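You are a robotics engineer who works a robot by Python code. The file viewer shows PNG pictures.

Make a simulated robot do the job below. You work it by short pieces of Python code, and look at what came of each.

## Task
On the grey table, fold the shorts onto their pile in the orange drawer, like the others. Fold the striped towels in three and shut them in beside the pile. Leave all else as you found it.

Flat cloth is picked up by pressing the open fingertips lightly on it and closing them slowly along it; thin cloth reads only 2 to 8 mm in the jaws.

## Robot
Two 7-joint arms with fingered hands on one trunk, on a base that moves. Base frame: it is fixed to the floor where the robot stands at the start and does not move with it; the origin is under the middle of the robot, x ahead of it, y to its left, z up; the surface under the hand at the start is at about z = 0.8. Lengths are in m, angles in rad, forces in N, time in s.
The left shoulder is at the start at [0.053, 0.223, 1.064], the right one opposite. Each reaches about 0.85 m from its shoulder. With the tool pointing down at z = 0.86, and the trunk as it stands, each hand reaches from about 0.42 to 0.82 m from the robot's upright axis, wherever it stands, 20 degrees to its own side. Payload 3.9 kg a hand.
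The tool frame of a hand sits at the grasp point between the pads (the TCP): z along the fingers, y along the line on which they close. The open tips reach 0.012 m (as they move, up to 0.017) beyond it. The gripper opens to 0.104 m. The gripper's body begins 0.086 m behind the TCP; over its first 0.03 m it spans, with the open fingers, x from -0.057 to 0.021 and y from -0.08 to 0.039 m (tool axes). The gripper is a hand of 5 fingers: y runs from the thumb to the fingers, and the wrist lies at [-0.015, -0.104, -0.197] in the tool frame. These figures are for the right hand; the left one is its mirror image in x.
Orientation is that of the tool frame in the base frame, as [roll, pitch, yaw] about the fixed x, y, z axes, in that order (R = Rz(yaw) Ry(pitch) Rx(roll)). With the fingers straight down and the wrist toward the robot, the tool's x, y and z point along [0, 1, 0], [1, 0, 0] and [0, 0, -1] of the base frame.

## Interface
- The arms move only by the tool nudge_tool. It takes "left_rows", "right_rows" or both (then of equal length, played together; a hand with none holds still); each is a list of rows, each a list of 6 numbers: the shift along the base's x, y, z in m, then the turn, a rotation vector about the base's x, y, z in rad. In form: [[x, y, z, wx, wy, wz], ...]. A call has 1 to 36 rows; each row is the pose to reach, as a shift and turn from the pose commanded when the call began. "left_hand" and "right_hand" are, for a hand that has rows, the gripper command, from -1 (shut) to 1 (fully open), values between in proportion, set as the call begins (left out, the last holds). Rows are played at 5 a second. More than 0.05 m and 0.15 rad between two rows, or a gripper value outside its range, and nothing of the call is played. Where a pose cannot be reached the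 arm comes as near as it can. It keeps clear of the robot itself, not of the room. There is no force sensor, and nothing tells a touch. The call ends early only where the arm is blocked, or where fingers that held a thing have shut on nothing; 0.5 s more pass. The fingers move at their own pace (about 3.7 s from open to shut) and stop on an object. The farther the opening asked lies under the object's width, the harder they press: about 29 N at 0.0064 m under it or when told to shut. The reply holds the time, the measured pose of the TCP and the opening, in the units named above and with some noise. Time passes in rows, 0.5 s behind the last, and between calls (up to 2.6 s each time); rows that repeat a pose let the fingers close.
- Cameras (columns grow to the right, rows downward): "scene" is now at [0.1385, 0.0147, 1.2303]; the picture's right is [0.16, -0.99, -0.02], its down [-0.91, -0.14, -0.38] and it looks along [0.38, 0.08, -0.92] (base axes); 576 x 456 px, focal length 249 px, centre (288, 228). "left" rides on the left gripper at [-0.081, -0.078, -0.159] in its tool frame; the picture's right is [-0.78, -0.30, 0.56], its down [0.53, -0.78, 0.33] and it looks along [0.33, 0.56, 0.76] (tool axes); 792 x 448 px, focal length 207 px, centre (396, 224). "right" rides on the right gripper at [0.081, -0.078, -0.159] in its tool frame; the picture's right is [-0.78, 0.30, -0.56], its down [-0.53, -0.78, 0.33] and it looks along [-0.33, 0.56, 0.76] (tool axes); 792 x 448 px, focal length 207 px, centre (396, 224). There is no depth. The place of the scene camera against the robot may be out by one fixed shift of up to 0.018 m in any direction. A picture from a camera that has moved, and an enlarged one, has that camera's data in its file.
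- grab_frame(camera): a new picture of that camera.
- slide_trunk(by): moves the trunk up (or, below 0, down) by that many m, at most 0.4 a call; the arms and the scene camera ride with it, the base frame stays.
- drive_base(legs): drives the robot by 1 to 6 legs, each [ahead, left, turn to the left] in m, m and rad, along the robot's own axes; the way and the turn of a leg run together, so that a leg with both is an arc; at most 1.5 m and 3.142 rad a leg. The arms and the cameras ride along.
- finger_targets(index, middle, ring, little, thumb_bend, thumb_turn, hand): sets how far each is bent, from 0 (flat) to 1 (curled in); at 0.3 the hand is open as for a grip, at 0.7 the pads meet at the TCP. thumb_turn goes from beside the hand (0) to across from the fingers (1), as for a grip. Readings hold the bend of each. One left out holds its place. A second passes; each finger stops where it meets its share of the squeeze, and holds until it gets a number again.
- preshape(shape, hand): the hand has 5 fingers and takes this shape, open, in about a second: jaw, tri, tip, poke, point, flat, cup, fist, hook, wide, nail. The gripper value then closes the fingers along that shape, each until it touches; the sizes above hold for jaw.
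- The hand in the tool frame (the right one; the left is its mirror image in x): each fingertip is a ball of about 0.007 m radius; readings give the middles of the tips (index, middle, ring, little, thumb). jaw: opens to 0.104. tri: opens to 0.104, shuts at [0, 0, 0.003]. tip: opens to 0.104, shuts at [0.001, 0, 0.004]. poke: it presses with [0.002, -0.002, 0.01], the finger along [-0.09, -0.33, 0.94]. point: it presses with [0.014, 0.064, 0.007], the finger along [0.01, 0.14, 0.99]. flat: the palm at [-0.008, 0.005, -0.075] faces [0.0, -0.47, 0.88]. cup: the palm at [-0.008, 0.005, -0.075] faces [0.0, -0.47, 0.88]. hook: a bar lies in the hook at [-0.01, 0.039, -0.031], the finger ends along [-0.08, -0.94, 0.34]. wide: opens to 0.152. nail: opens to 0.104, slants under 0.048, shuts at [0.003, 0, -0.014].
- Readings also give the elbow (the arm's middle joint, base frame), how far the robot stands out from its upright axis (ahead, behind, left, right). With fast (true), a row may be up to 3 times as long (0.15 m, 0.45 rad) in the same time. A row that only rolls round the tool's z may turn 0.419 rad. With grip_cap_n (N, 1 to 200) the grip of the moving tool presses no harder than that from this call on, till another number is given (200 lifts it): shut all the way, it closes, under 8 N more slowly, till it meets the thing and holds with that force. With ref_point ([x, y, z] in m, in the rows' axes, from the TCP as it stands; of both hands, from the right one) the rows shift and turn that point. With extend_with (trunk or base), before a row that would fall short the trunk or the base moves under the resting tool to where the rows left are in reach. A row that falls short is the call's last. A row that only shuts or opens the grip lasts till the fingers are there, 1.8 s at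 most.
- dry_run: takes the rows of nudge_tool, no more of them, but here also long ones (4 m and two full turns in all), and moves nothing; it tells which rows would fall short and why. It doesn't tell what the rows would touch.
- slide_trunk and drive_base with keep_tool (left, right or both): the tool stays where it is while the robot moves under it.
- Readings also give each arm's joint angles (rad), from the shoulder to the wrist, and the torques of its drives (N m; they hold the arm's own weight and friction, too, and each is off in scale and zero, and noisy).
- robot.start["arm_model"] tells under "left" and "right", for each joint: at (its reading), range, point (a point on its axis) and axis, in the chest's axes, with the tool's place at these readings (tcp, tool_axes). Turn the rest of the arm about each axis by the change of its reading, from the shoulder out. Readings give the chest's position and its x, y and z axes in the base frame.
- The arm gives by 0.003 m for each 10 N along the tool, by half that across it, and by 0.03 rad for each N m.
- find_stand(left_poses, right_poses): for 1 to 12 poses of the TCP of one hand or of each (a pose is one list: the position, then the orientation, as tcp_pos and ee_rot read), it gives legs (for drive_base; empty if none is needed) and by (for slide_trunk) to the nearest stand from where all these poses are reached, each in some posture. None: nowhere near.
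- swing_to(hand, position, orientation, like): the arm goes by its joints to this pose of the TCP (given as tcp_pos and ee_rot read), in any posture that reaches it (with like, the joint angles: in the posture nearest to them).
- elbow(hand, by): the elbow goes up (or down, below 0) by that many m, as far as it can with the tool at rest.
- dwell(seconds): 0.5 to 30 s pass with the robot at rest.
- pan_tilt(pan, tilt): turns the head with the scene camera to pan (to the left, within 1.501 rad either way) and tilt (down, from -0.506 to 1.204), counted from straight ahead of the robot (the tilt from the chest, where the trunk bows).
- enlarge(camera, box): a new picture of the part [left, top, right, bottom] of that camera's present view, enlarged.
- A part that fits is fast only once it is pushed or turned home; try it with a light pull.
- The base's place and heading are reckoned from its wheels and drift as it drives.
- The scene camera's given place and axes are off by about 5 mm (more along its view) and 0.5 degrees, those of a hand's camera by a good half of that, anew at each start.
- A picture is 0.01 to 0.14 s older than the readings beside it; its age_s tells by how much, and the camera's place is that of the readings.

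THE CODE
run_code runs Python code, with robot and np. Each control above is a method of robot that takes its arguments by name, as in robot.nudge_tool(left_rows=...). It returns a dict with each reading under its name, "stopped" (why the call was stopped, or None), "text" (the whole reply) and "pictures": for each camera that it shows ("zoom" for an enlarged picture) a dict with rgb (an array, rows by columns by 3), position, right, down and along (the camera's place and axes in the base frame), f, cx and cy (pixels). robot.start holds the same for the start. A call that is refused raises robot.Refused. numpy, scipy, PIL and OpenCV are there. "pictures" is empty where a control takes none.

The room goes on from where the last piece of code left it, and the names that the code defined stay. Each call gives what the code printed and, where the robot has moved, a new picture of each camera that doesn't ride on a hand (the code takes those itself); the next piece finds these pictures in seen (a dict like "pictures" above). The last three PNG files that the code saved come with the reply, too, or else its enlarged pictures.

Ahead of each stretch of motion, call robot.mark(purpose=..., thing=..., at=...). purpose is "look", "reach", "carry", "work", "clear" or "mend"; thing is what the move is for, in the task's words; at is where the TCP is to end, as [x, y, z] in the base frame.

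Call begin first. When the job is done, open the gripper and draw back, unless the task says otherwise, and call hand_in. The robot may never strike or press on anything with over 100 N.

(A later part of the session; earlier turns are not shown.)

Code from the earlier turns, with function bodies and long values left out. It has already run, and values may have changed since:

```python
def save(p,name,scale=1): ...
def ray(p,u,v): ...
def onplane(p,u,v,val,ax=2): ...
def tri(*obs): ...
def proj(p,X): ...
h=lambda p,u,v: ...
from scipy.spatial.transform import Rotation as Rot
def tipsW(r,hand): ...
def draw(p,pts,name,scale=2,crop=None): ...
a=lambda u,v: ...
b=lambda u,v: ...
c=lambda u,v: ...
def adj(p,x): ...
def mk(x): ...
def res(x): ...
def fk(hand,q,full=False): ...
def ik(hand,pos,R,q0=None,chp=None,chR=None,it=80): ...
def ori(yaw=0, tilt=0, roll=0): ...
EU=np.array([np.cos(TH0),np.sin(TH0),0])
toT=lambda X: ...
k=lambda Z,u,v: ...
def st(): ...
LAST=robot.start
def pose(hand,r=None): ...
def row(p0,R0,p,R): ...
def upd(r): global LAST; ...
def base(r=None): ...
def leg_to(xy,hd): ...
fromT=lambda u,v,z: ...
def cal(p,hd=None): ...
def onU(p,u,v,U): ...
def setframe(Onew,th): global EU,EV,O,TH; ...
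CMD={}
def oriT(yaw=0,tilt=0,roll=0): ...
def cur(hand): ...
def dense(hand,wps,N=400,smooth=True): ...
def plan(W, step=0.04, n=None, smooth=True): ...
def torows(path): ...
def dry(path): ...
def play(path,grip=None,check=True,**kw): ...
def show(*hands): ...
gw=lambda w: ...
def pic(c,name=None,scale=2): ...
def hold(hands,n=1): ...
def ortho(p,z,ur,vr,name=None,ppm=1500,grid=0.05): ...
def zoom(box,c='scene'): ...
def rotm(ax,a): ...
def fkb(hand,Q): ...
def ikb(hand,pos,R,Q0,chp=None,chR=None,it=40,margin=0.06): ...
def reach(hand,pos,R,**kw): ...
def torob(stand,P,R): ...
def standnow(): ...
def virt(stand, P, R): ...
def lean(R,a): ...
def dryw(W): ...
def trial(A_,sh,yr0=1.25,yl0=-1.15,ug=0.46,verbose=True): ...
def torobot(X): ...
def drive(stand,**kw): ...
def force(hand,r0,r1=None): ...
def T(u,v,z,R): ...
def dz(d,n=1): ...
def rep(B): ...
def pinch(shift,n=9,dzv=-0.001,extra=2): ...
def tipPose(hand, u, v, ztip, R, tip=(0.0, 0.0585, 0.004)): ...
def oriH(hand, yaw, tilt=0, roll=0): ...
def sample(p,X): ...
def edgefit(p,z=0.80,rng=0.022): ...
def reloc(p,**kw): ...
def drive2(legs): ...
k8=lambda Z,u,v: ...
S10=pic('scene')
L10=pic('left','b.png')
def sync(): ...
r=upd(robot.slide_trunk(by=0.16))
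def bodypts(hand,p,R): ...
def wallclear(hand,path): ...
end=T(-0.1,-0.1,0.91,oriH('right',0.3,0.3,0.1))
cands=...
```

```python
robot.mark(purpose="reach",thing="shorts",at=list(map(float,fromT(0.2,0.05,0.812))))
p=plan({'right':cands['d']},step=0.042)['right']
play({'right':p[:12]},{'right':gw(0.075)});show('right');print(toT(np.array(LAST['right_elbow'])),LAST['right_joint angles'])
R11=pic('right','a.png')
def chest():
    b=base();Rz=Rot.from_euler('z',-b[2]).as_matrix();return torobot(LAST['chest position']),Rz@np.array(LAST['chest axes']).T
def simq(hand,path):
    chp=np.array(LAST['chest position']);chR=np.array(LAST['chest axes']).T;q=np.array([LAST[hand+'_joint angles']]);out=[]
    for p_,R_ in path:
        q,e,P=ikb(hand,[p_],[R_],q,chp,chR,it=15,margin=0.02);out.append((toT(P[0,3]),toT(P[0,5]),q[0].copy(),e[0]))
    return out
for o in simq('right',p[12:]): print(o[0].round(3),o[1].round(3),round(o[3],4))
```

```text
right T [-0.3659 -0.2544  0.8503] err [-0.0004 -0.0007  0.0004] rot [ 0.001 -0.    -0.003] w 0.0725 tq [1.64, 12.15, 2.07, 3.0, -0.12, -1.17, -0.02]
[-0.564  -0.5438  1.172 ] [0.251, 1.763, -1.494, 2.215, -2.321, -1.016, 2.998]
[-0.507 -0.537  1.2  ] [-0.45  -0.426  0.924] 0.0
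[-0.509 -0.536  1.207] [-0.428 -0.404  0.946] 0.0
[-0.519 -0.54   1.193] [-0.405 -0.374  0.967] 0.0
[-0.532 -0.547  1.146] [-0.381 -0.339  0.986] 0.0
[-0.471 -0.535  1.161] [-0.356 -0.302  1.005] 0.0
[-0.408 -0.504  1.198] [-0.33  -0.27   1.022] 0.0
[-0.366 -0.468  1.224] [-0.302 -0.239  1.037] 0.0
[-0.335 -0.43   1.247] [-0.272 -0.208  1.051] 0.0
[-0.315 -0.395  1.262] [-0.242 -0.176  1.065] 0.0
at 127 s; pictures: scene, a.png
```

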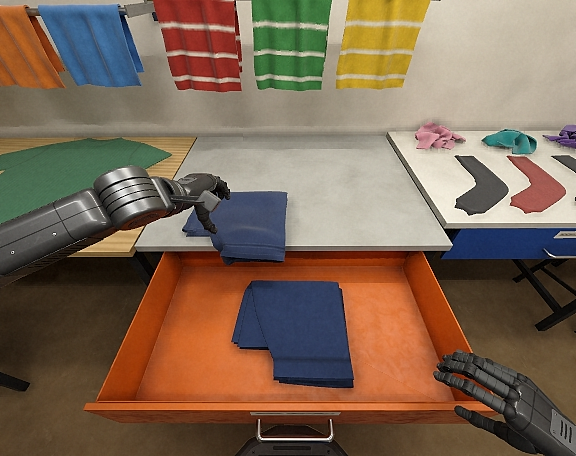

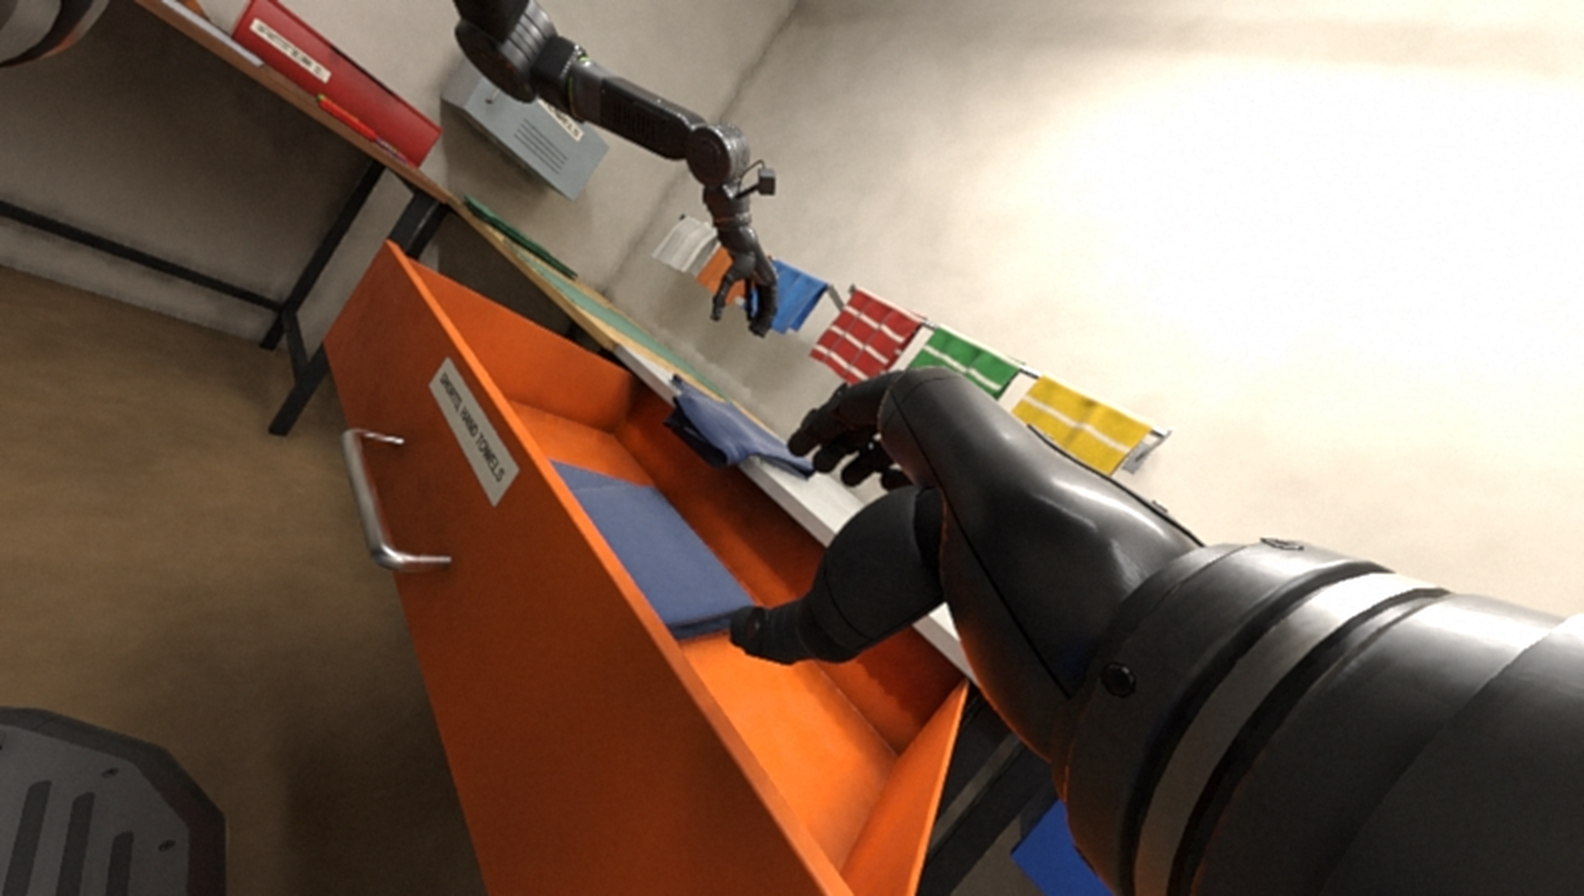

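```python
for o in simq('right',p[12:]): print(o[2].round(2))
endR=T(-0.06,-0.04,0.955,oriH('right',0.25,0.3,0.1))
chp=np.array(LAST['chest position']);chR=np.array(LAST['chest axes']).T
qL=np.array(LAST['left_joint angles']);print('left',qL)
Q,e,P=ikb('right',[endR[0]],[endR[1]],np.array([[1.3,0.6,-1.1,1.8,0.7,-1.3,0.9]]),chp,chR);q1=Q[0];print(q1,e,toT(P[0,3]))
q0=np.array(LAST['right_joint angles'])
for t in np.linspace(0,1,11):
    x,R_=fk('right',q0+t*(q1-q0));x=chp+chR@x;R_=chR@R_
    bp=bodypts('right',x,R_);print(round(t,1),toT(x).round(3),{k_:round(v[0][2]-v[1],3) for k_,v in bp.items()})
```

```text
[-0.39  1.88 -0.79  2.24 -2.13 -0.99  2.98]
[-0.34  1.9  -0.71  2.32 -1.95 -0.82  2.94]
[-0.27  1.84 -0.6   2.38 -1.69 -0.59  2.8 ]
[-0.31  1.67 -0.34  2.44 -1.06 -0.34  2.23]
[-0.94  1.83  0.37  2.45 -0.56 -0.51  1.93]
[-0.96  2.07  0.45  2.43 -0.35 -0.67  2.  ]
[-0.96  2.26  0.52  2.37 -0.14 -0.74  2.07]
[-0.94  2.42  0.59  2.29  0.07 -0.76  2.12]
[-0.94  2.55  0.65  2.18  0.3  -0.75  2.12]
left [ 1.311  0.932 -1.203  2.032  0.723 -1.082  1.031]
[ 1.2207  0.5731 -1.1327  2.014   0.5426 -1.3353  1.0839] [0.] [-0.2959 -0.3833  1.0191]
0.0 [-0.367 -0.256  0.851] {'wrist': np.float64(0.839), 'cam': np.float64(0.864), 'thumb': np.float64(0.81), 'thumbbase': np.float64(0.836), 'heel': np.float64(0.853)}
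0.1 [-0.287 -0.264  0.867] {'wrist': np.float64(0.825), 'cam': np.float64(0.85), 'thumb': np.float64(0.824), 'thumbbase': np.float64(0.84), 'heel': np.float64(0.851)}
0.2 [-0.218 -0.277  0.885] {'wrist': np.float64(0.819), 'cam': np.float64(0.849), 'thumb': np.float64(0.839), 'thumbbase': np.float64(0.848), 'heel': np.float64(0.853)}
0.3 [-0.16  -0.291  0.898] {'wrist': np.float64(0.821), 'cam': np.float64(0.857), 'thumb': np.float64(0.852), 'thumbbase': np.float64(0.858), 'heel': np.float64(0.86)}
0.4 [-0.113 -0.297  0.905] {'wrist': np.float64(0.833), 'cam': np.float64(0.873), 'thumb': np.float64(0.859), 'thumbbase': np.float64(0.867), 'heel': np.float64(0.869)}
0.5 [-0.074 -0.291  0.906] {'wrist': np.float64(0.853), 'cam': np.float64(0.894), 'thumb': np.float64(0.862), 'thumbbase': np.float64(0.876), 'heel': np.float64(0.882)}
0.6 [-0.045 -0.269  0.905] {'wrist': np.float64(0.881), 'cam': np.float64(0.919), 'thumb': np.float64(0.864), 'thumbbase': np.float64(0.886), 'heel': np.float64(0.899)}
0.7 [-0.026 -0.229  0.906] {'wrist': np.float64(0.917), 'cam': np.float64(0.948), 'thumb': np.float64(0.869), 'thumbbase': np.float64(0.901), 'heel': np.float64(0.921)}
0.8 [-0.02  -0.174  0.914] {'wrist': np.float64(0.958), 'cam': np.float64(0.981), 'thumb': np.float64(0.881), 'thumbbase': np.float64(0.922), 'heel': np.float64(0.949)}
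0.9 [-0.031 -0.108  0.93 ] {'wrist': np.float64(1.003), 'cam': np.float64(1.019), 'thumb': np.float64(0.902), 'thumbbase': np.float64(0.95), 'heel': np.float64(0.982)}
1.0 [-0.06  -0.04   0.955] {'wrist': np.float64(1.05), 'cam': np.float64(1.061), 'thumb': np.float64(0.932), 'thumbbase': np.float64(0.985), 'heel': np.float64(1.021)}
at 127 s; pictures: none, as the robot has not moved
```

```python
def swing(hand,P,like):
    r=upd(robot.swing_to(hand=hand,position=list(map(float,P[0])),orientation=list(map(float,Rot.from_matrix(P[1]).as_euler('xyz'))),like=list(map(float,like))));CMD[hand]=pose(hand);return r
swing('right',endR,q1);show();print(LAST['right_joint angles'],toT(np.array(LAST['right_elbow'])))
N0=standnow()
def laytest(pick,put,t0,yaw0,vr=0.055,vl=0.25,dv=-0.158):
    W={}
    for hand,v in [('left',vl),('right',vr)]:
        W[hand]=[virt(pick,[0.19,v,0.87],oriH(hand,0.15,0,0.05)),virt(pick,[0.2,v,0.811],oriH(hand,0.15,0,0.05)),virt(pick,[0.03,v,1.03],oriH(hand,0.2,0.0,0.05)),
          virt(put,[-0.2,v+dv,0.96],oriH(hand,yaw0,t0,0.05)),virt(put,[-0.285,v+dv,0.90],oriH(hand,yaw0,t0,0.05)),virt(put,[-0.18,v+dv,0.785],oriH(hand,0.2,-0.2,0.05)),virt(put,[-0.065,v+dv,0.68],oriH(hand,0.15,0,0.05))]
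    print(t0,yaw0,dryw(W))
for t0,y0 in [(0,0.2),(-0.2,0.2),(-0.35,0.2),(-0.2,0.5)]: laytest((-0.47,0.15,0),(-0.595,-0.005,0),t0,y0)
```

```text
left T [-0.0397  0.1693  0.9601] err [ 0.001  -0.0012 -0.0001] rot [ 0.002 -0.001  0.002] w 0.0725 tq [12.86, 1.98, 7.34, 1.52, -0.88, 0.59, 0.03]
right T [-0.0601 -0.0404  0.9549] err [0. 0. 0.] rot [0. 0. 0.] w 0.0725 tq [14.42, 0.84, 6.51, 1.67, -0.87, 0.61, -0.04]
[1.203, 0.574, -1.105, 2.028, 0.539, -1.354, 1.07] [-0.2966 -0.3817  1.015 ]
0 0.2 left hand would fall short: row 5 (row 5: joint 4 at its end (1 is at the shoulder); short by 0.044 m and 0.0 rad; another posture of the arm reaches the last pose; with extend_with the robot looks for a place from which the rows are in reach)
right hand would fall short: row 5 (row 5: joint 4 at its end (1 is at the shoulder); short by 0.048 m and 0.0 rad; another posture of the arm reaches the last pose; with extend_with the robot looks for a place from which the rows are in reach)
-0.2 0.2 every row is in reach
-0.35 0.2 every row is in reach
-0.2 0.5 every row is in reach
at 132 s; pictures: scene
```

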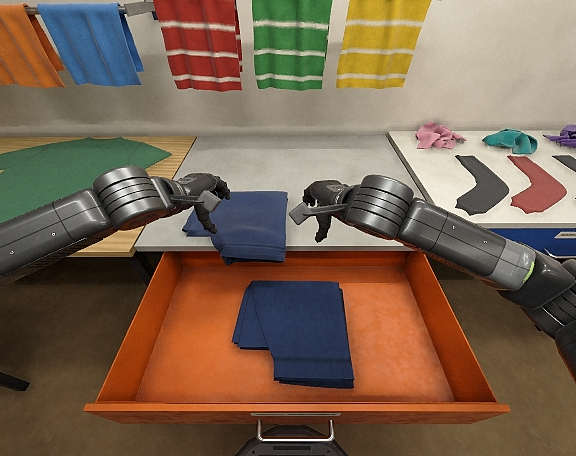

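```python
drive((-0.49,0.155,0.0))
S12=pic('scene');reloc(S12);show()
Z=zoom([190,160,390,320]);save(Z,'s.png',1.8);ortho(Z,0.815,(-0.1,0.35),(-0.1,0.42),'c.png',1800);R12=pic('right','a.png')
```

```text
leg [0.098 0.149 0.006] stand [-0.4953  0.1499  0.0075]
front n 25 du -0.0013 slope -0.0027 left 7 0.0014 right 11 -0.0076
stand [-0.4936  0.1543  0.0048]
left T [0.0568 0.3223 0.9602] err [0. 0. 0.] rot [0. 0. 0.] w 0.0725 tq [12.76, 2.36, 7.46, 1.73, -0.94, 0.52, 0.06]
right T [0.038  0.1129 0.9551] err [0. 0. 0.] rot [0. 0. 0.] w 0.0725 tq [14.36, 2.4, 6.5, 1.92, -0.92, 0.53, 0.05]
at 134 s; pictures: scene, s.png, c.png, a.png
```

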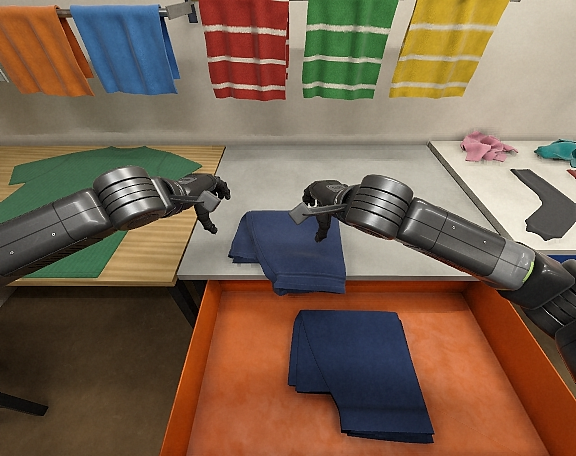

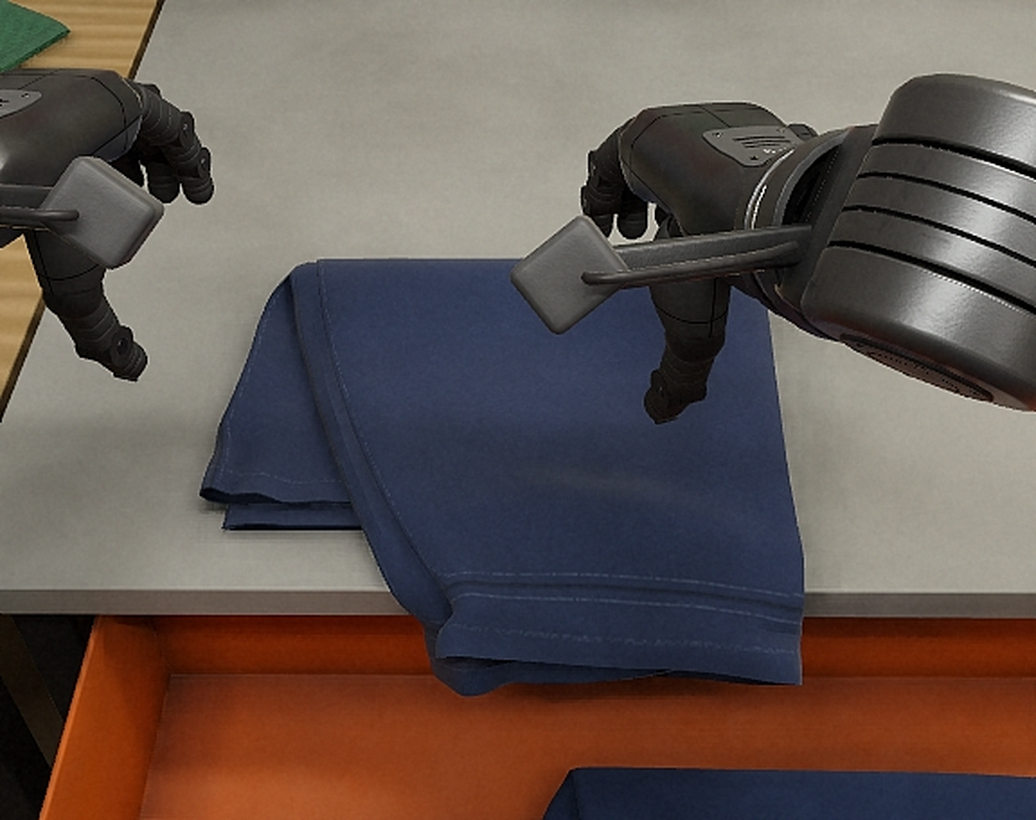

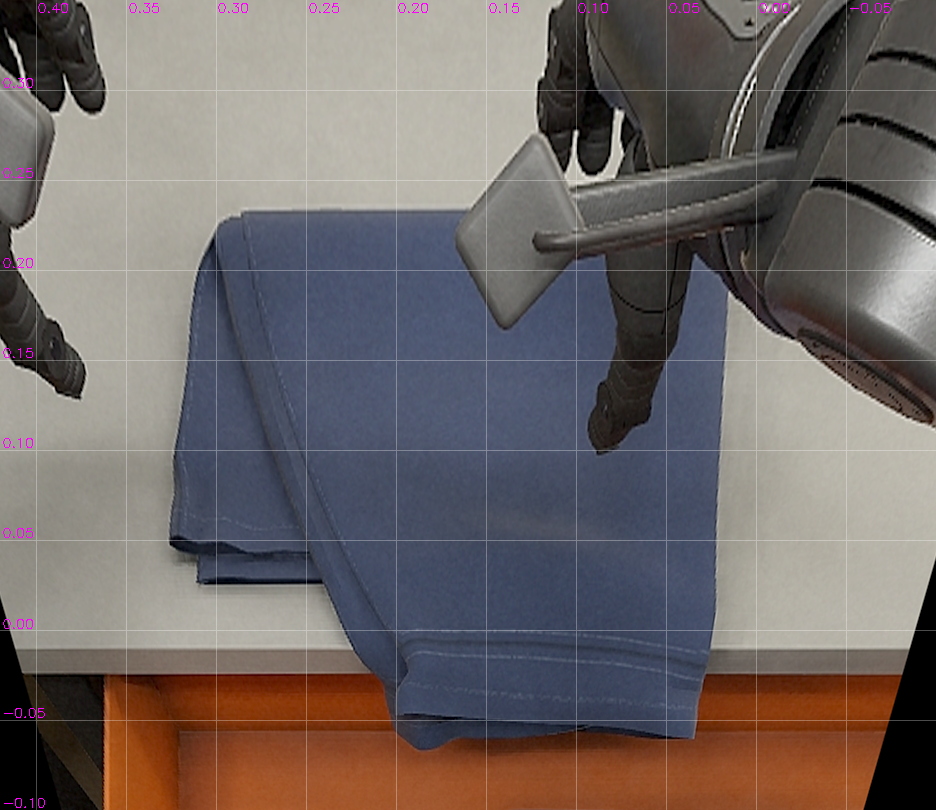

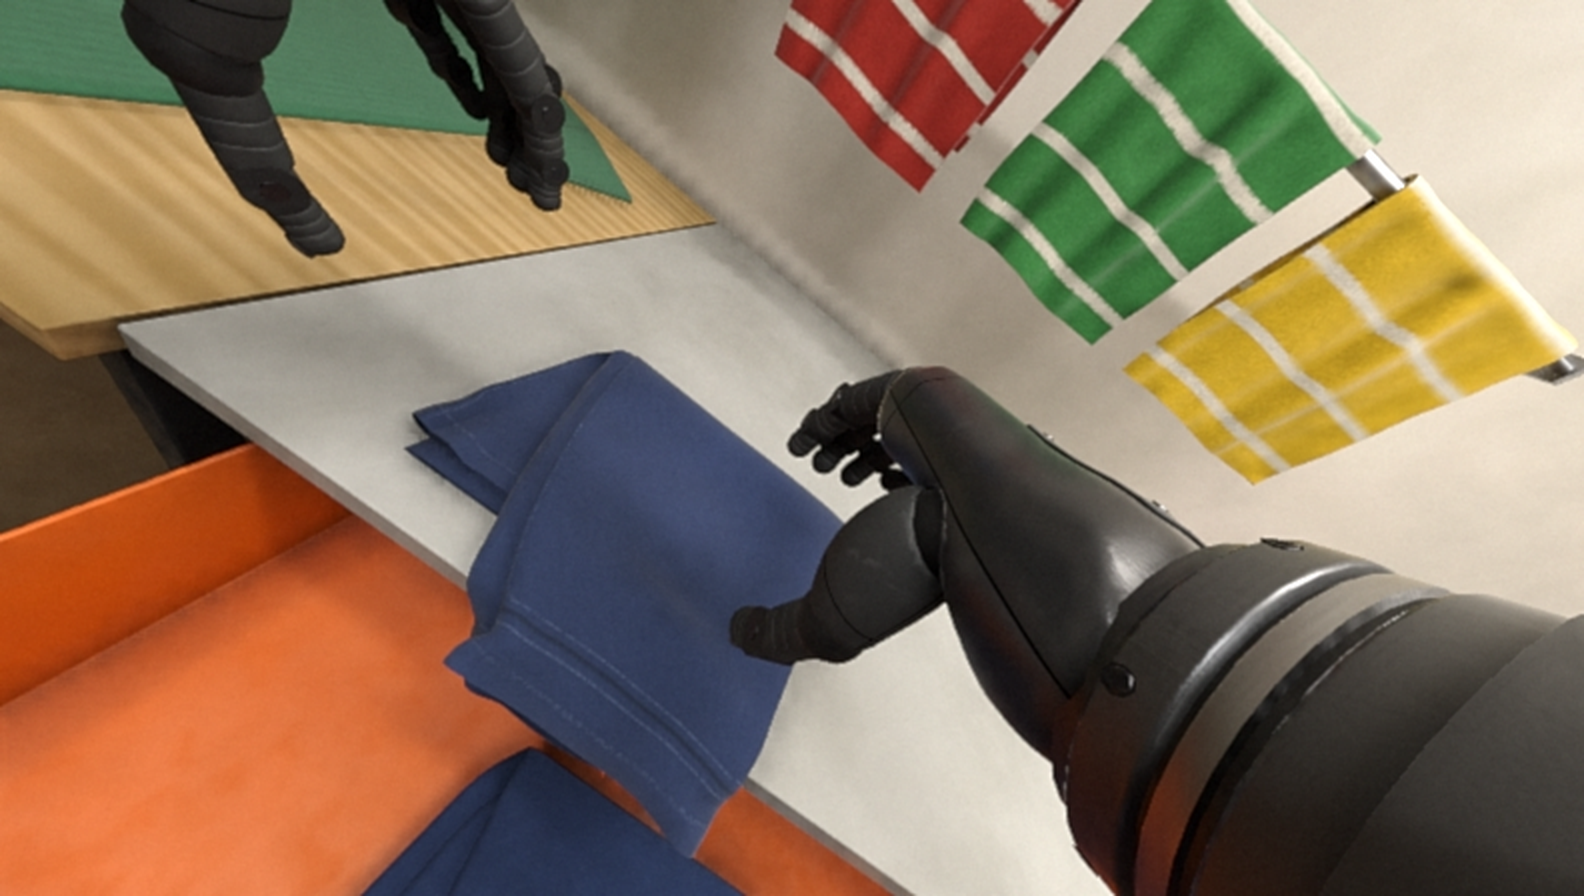

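```python
def reloc(p,**kw):
    du,sl,dl,dr=edgefit(p,**kw);dv=np.nanmean([dl,dr+0.006])
    setframe(fromT(du,0 if np.isnan(dv) else dv,0),TH-sl);print('stand',standnow())
reloc(S12)
VL,VR=0.247,0.063
W={}
for hand,v in [('left',VL),('right',VR)]:
    Rg=oriH(hand,0.1,-0.04,0.07)
    W[hand]=[T(0.19,v,0.875,Rg),T(0.207,v,0.83,Rg)]
play(plan(W,step=0.035),{'left':gw(0.063),'right':gw(0.063)});B0=LAST;show();print(toT(np.array(LAST['left_elbow'])),toT(np.array(LAST['right_elbow'])))
R6=pic('right','a.png');L6=pic('left','b.png')
```

```text
front n 25 du 0.0000 slope 0.0000 left 8 0.004 right 11 -0.0045
stand [-0.4936  0.1516  0.0048]
left T [0.2075 0.2467 0.8294] err [ 0.0004 -0.0004 -0.0006] rot [-0.005 -0.    -0.002] w 0.0628 tq [19.04, 0.42, 5.31, 2.95, -0.46, 0.59, 0.07]
right T [0.2073 0.0633 0.8292] err [ 0.0003  0.0003 -0.0008] rot [-0.002 -0.001 -0.   ] w 0.0632 tq [19.43, 0.87, 5.16, 2.5, -0.39, 0.67, -0.02]
[-0.1503  0.4398  1.043 ] [-0.1517 -0.1265  1.025 ]
at 137 s; pictures: scene, a.png, b.png
```

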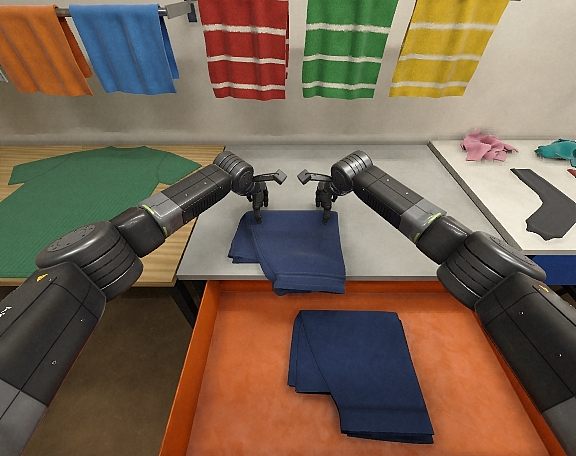

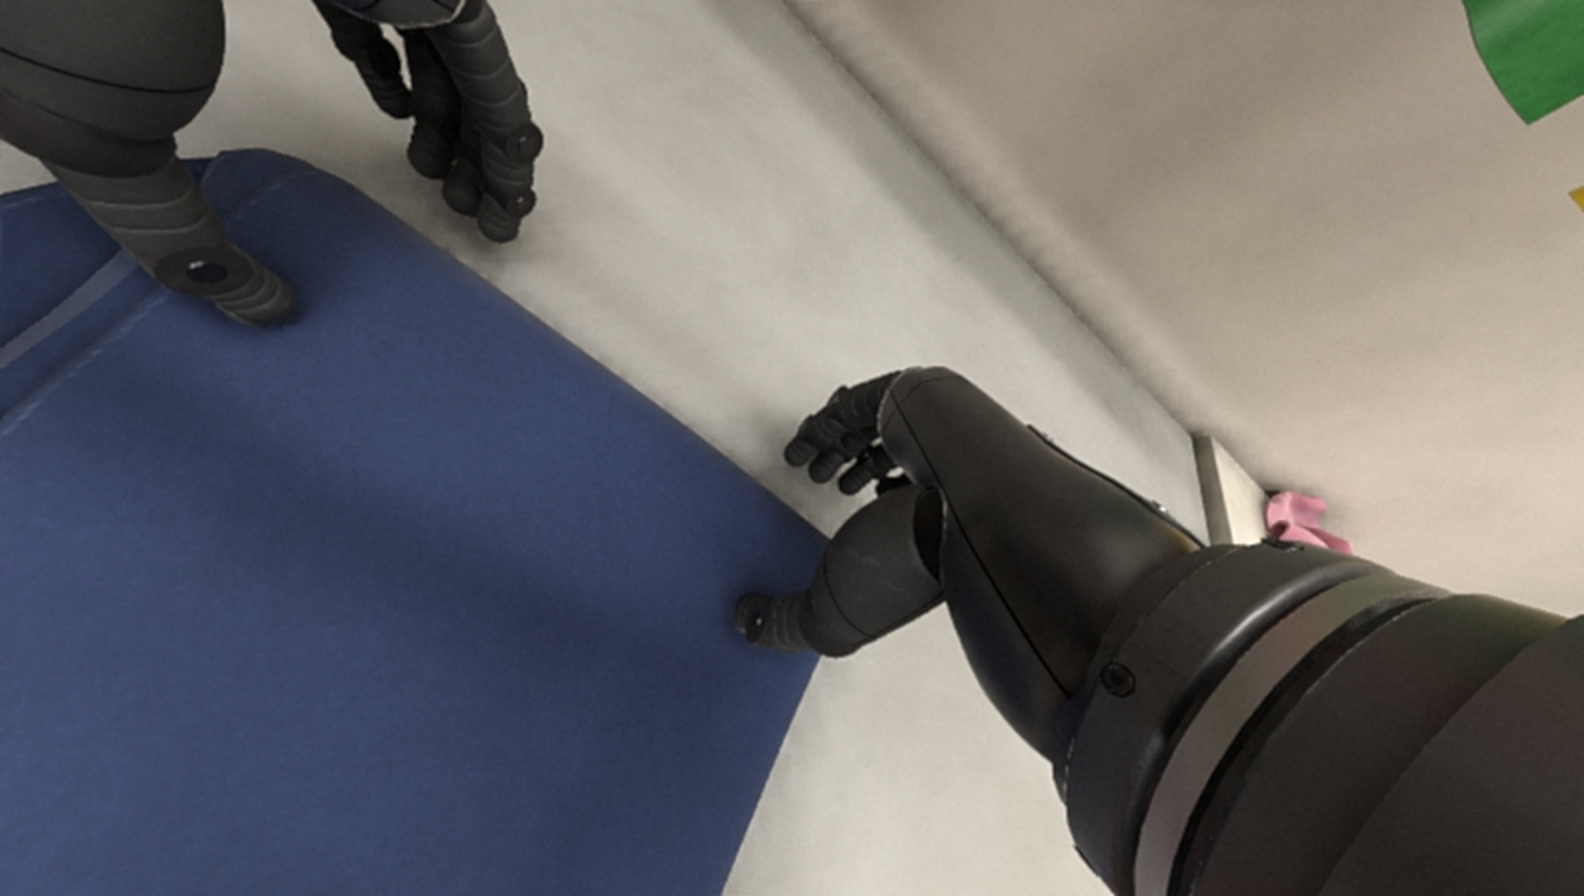

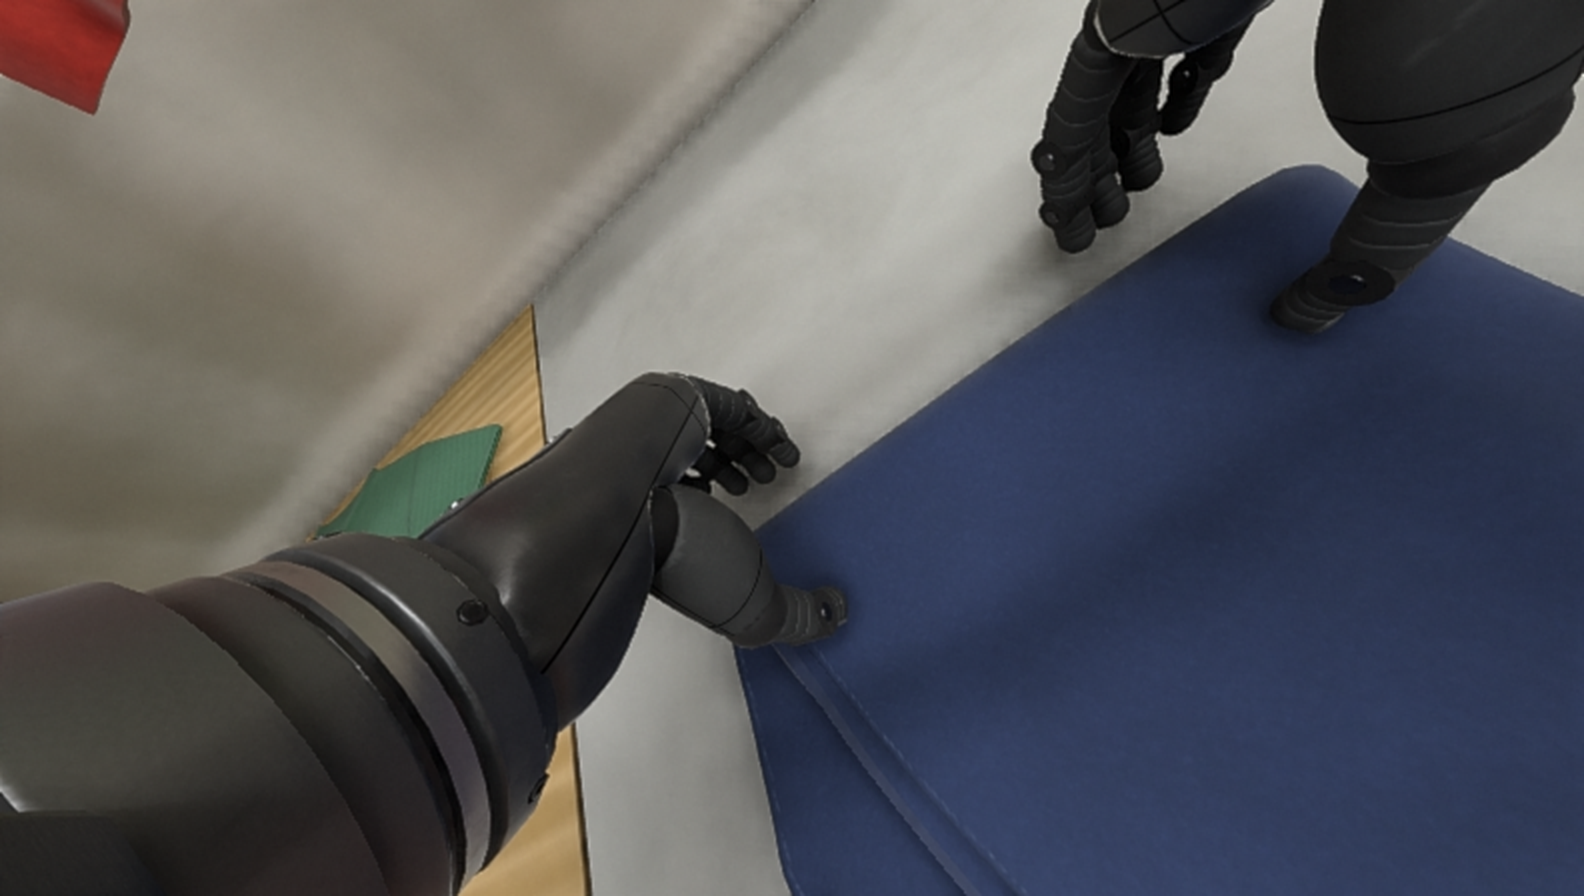

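```python
robot.mark(purpose="reach",thing="shorts",at=list(map(float,fromT(0.178,0.063,0.812))))
play(plan({h_:[T(0.204,v,0.812,oriH(h_,0.1,-0.04,0.07))] for h_,v in [('left',VL),('right',VR)]},n=3),check=False);rep(B0)
pinch({'left':(-0.027,0.0),'right':(-0.027,0.0)},n=9,dzv=0.0);rep(B0);print(LAST['left_fingertips'],LAST['right_fingertips'])
R6=pic('right','a.png');L6=pic('left','b.png')
```

```text
left z cmd 0.8120 err [ 0.0005 -0.0012  0.0043] F [0.3 1.1 7.4] tips z [0.8044 0.804  0.8062 0.8161 0.8079] w 0.0616
right z cmd 0.8120 err [0.0004 0.0004 0.0035] F [ 0.7 -0.3  6.4] tips z [0.8024 0.802  0.8044 0.8159 0.807 ] w 0.062
left z cmd 0.8120 err [ 0.0011 -0.0017  0.0064] F [ 0.6 -0.2  9.7] tips z [0.8071 0.8044 0.8077 0.8198 0.8075] w 0.0082
right z cmd 0.8120 err [0.0015 0.0013 0.0053] F [2.5 0.8 8.4] tips z [0.8057 0.8034 0.8085 0.8194 0.808 ] w 0.007
[[-0.0062, 0.0114, 0.0044], [0.0115, 0.0069, 0.0059], [0.028, 0.0031, 0.0014], [0.042, 0.0014, -0.0117], [0.0003, -0.0226, 0.0047]] [[0.0054, 0.009, 0.0047], [-0.0128, 0.0067, 0.0058], [-0.0273, 0.0025, -0.0002], [-0.0425, 0.0023, -0.0122], [0.0009, -0.0276, 0.0034]]
at 142 s; pictures: scene, a.png, b.png
```

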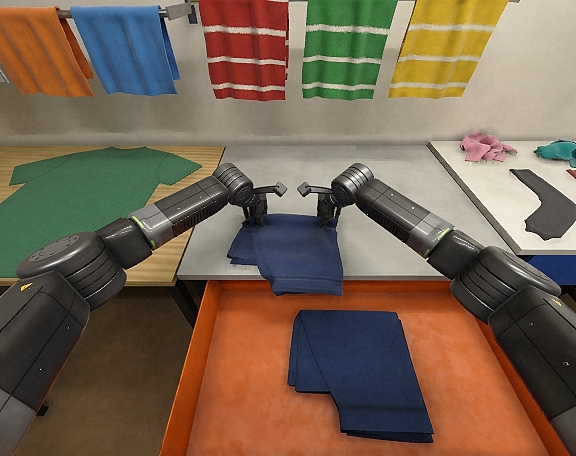

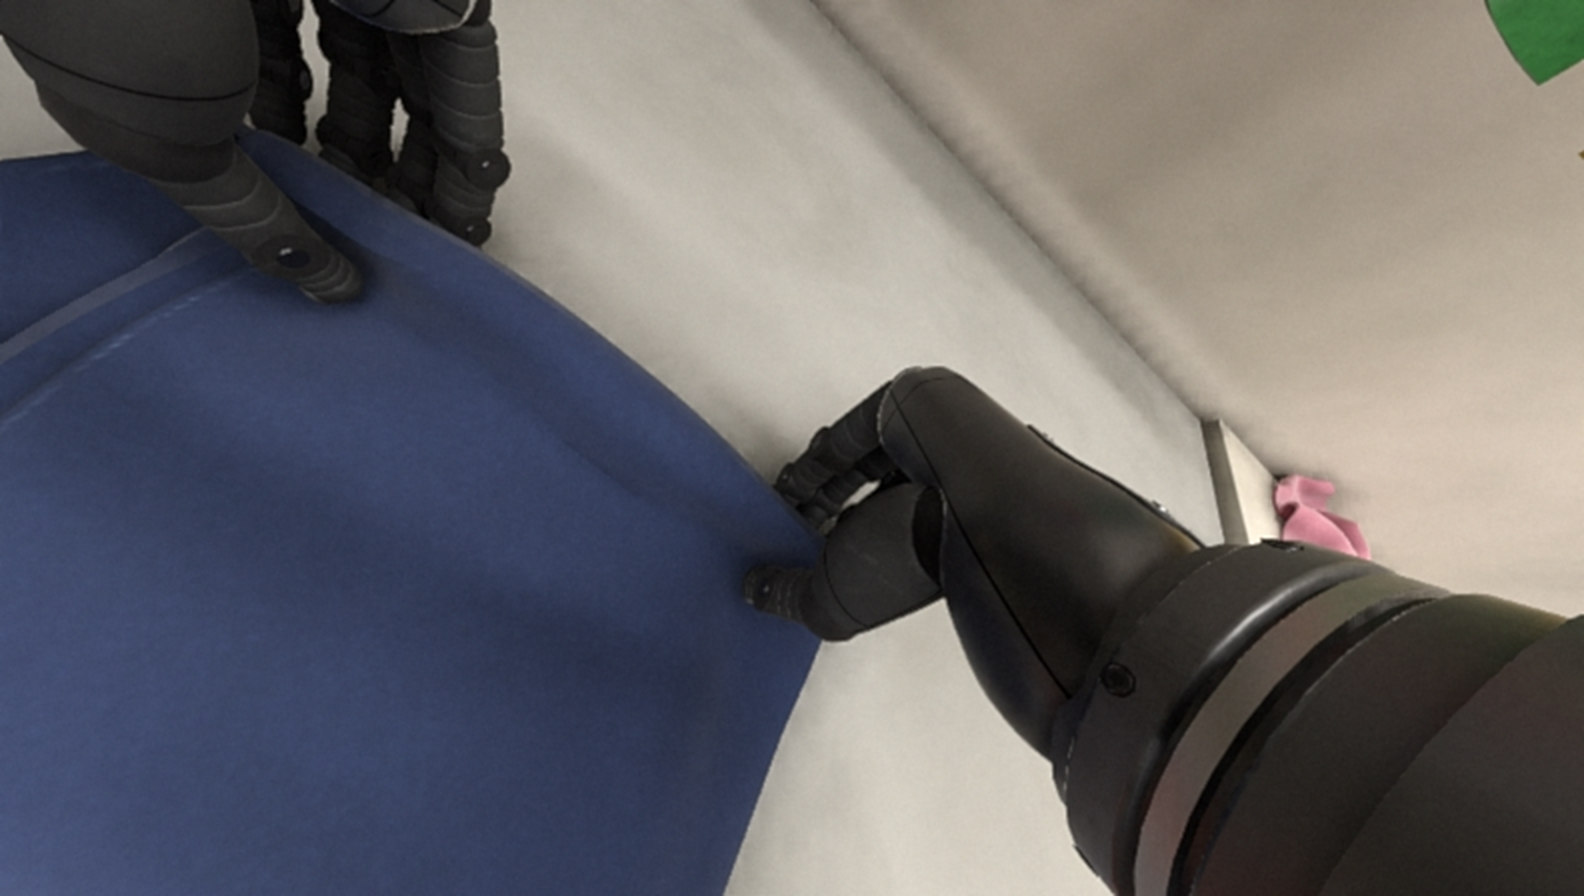

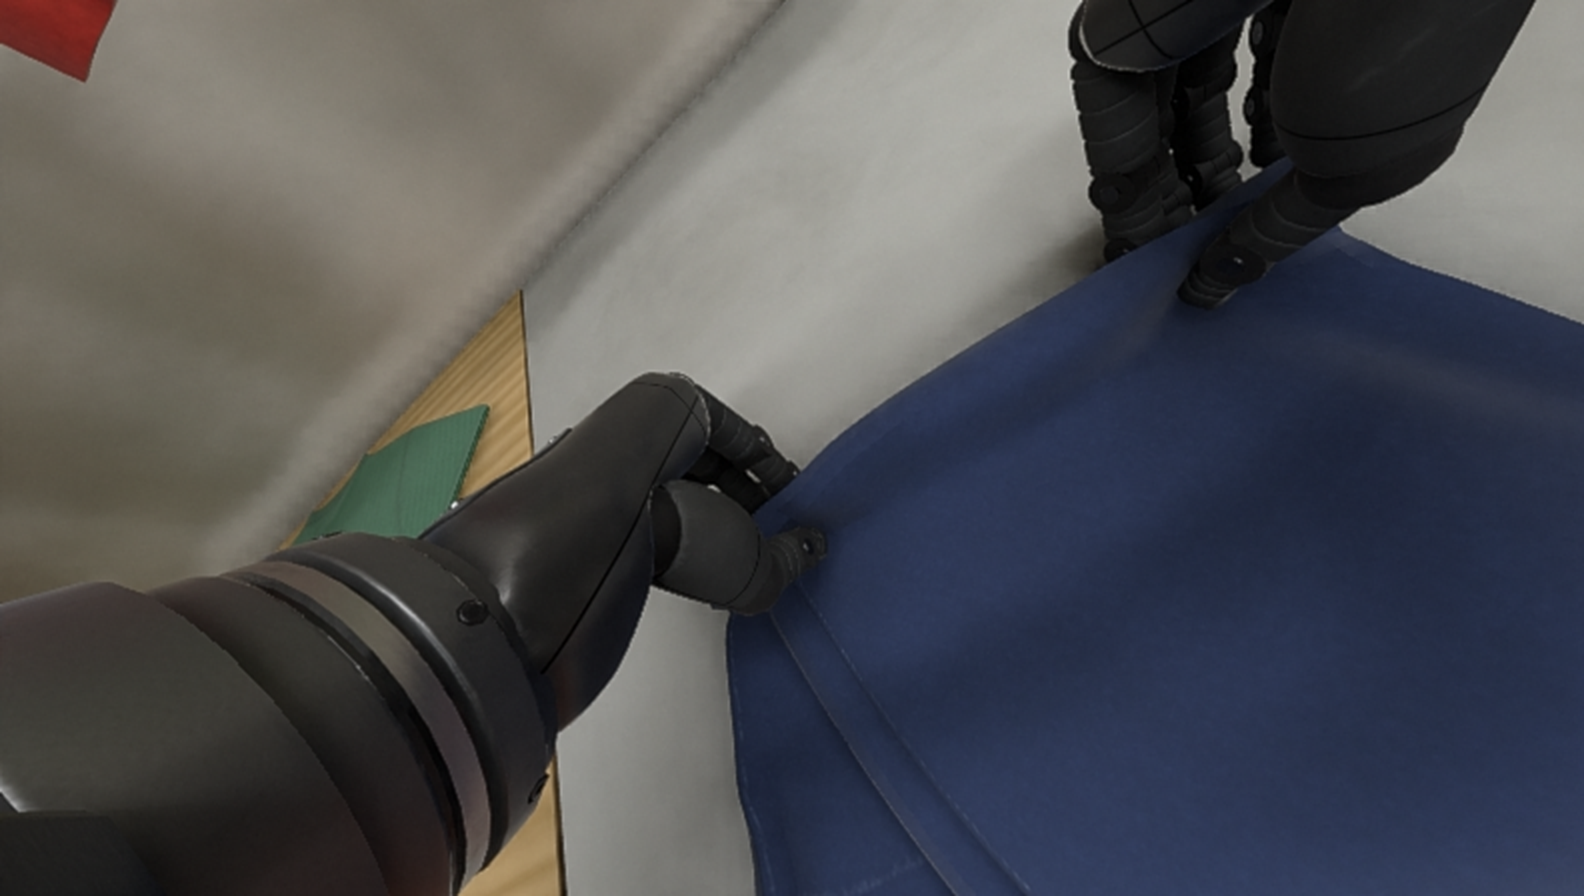

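```python
play({h_:[(cur(h_)[0]+np.array([0,0,d])-0.003*EU*min(1,d/0.005),cur(h_)[1]) for d in (0.002,0.004,0.005,0.006,0.007)] for h_ in ('left','right')},check=False);rep(B0);print(LAST['left_fingertips'],LAST['right_fingertips'])
R6=pic('right','a.png');L6=pic('left','b.png')
```

```text
left z cmd 0.8190 err [ 0.0002 -0.0021  0.0019] F [ 0.7 -1.5  2.4] tips z [0.8089 0.8077 0.812  0.8228 0.8112] w 0.0
right z cmd 0.8190 err [0.0004 0.0009 0.0005] F [1.1 1.9 1.9] tips z [0.8081 0.8051 0.8092 0.8216 0.81  ] w 0.0
[[-0.0063, 0.0075, 0.0052], [0.0088, 0.0053, 0.0054], [0.0276, 0.0015, -0.0003], [0.043, 0.0016, -0.0123], [-0.0035, -0.012, 0.0034]] [[0.0075, 0.0044, 0.0048], [-0.0113, 0.0035, 0.0065], [-0.0272, 0.0015, 0.0013], [-0.0425, 0.0023, -0.0122], [0.0019, -0.0152, 0.0032]]
at 144 s; pictures: scene, a.png, b.png
```

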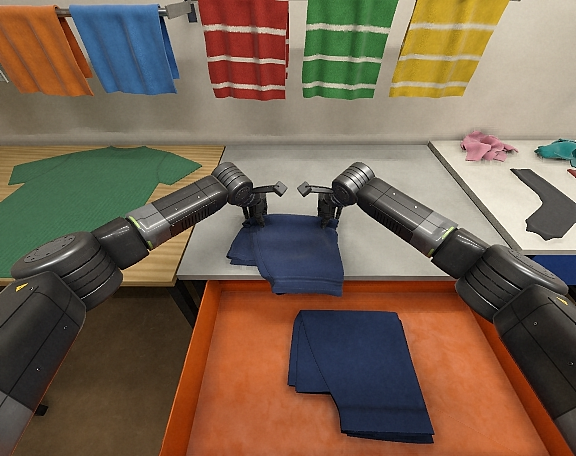

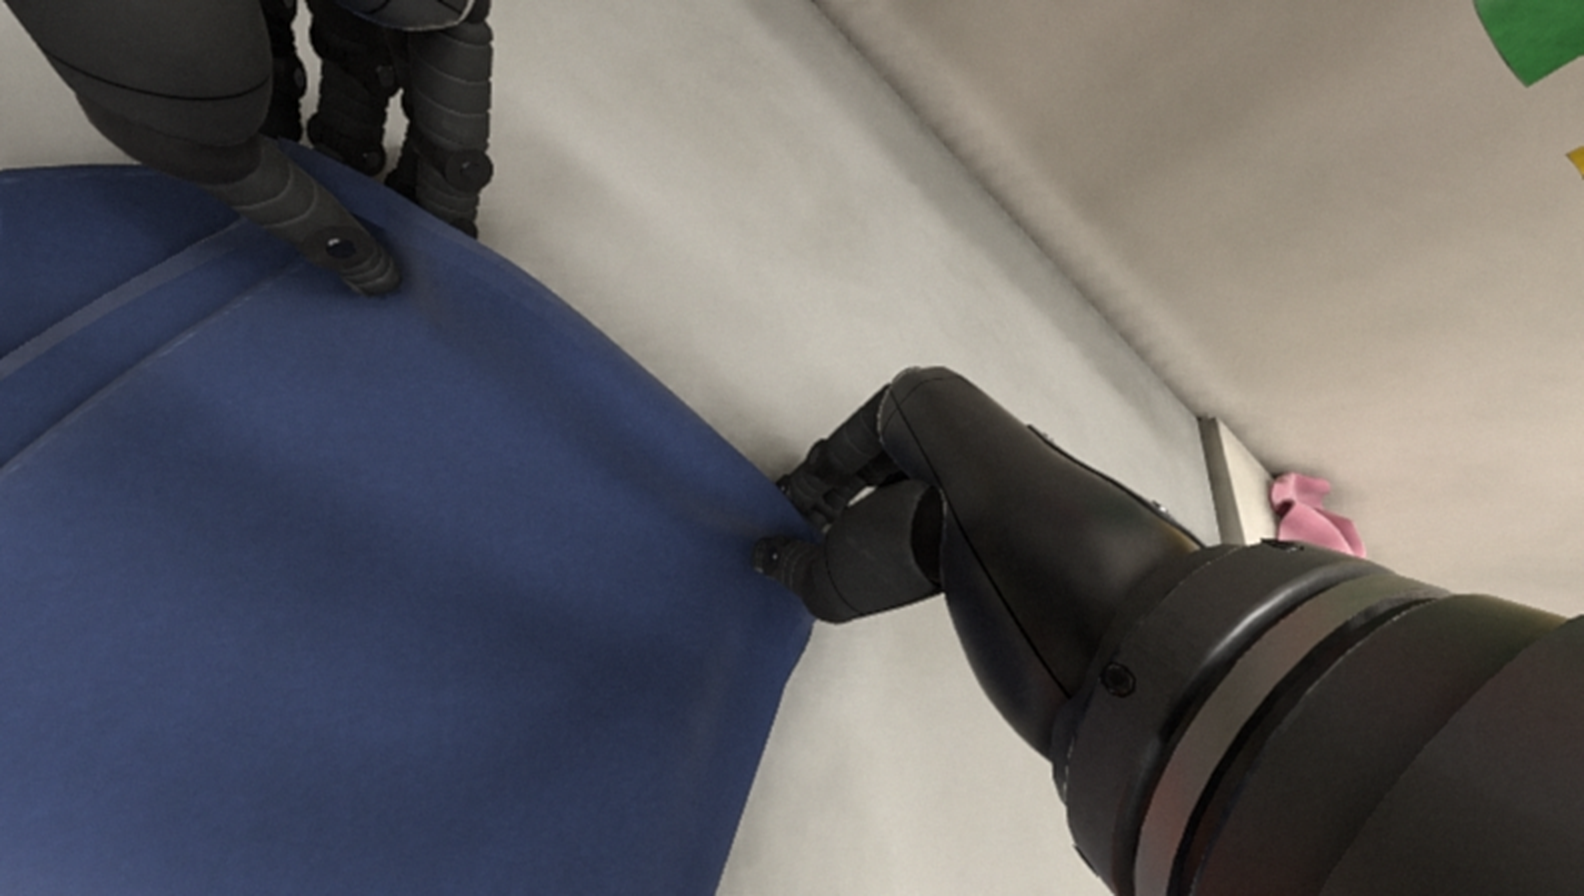

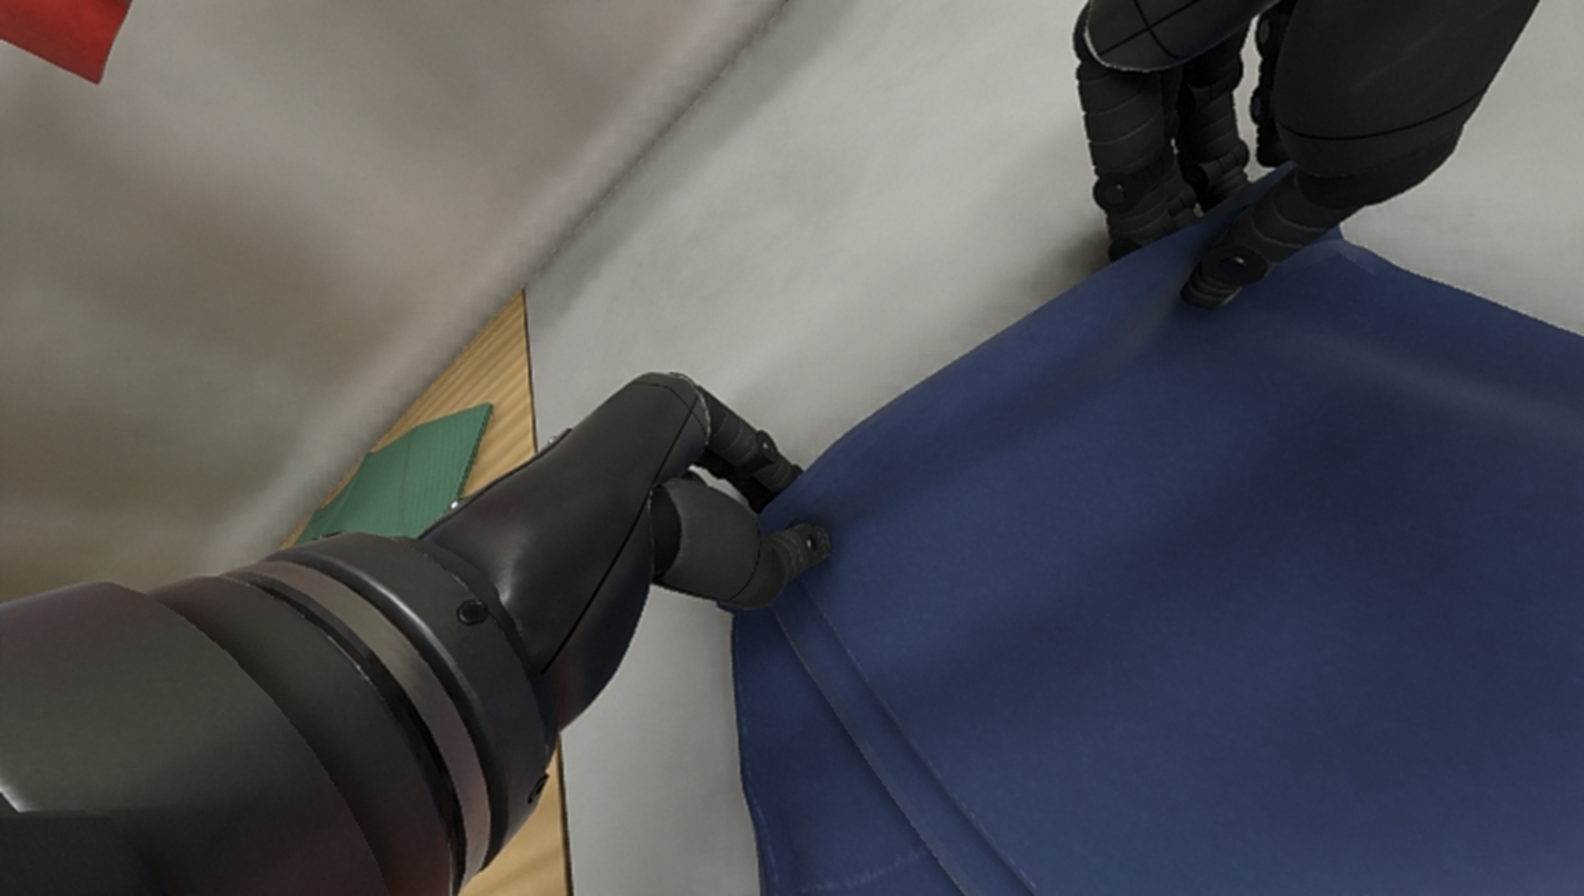

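```python
robot.mark(purpose="carry",thing="shorts",at=list(map(float,fromT(-0.06,-0.095,0.68))))
VL,VR=0.2455,0.064
W={h_:[T(0.16,v,0.85,oriH(h_,0.1,-0.06,0.07)),T(0.095,v,0.92,oriH(h_,0.1,-0.1,0.07))] for h_,v in [('left',VL),('right',VR)]}
play(plan(W,step=0.018));show();print(LAST['left_fingertips'],LAST['right_fingertips'])
Z=zoom([190,160,390,320]);save(Z,'s.png',1.8);R6=pic('right','a.png');L6=pic('left','b.png')
```

```text
left T [0.0949 0.2457 0.9213] err [-0.0001  0.0002  0.0013] rot [-0.005 -0.001 -0.003] w 0.0 tq [16.66, 1.57, 7.71, 1.85, -0.81, 0.39, -0.01]
right T [0.095  0.0644 0.9203] err [0.     0.0004 0.0003] rot [-0.001 -0.     0.001] w 0.0 tq [17.47, 1.77, 7.06, 2.07, -0.65, 0.31, 0.06]
[[-0.0063, 0.0075, 0.0052], [0.0085, 0.0038, 0.0048], [0.0276, -0.0003, 0.0], [0.043, 0.0016, -0.0123], [-0.004, -0.012, 0.0033]] [[0.0075, 0.0044, 0.0048], [-0.0107, 0.003, 0.0054], [-0.0272, 0.0015, 0.0013], [-0.0425, 0.0023, -0.0122], [0.0019, -0.0152, 0.0032]]
at 147 s; pictures: scene, s.png, a.png, b.png
```

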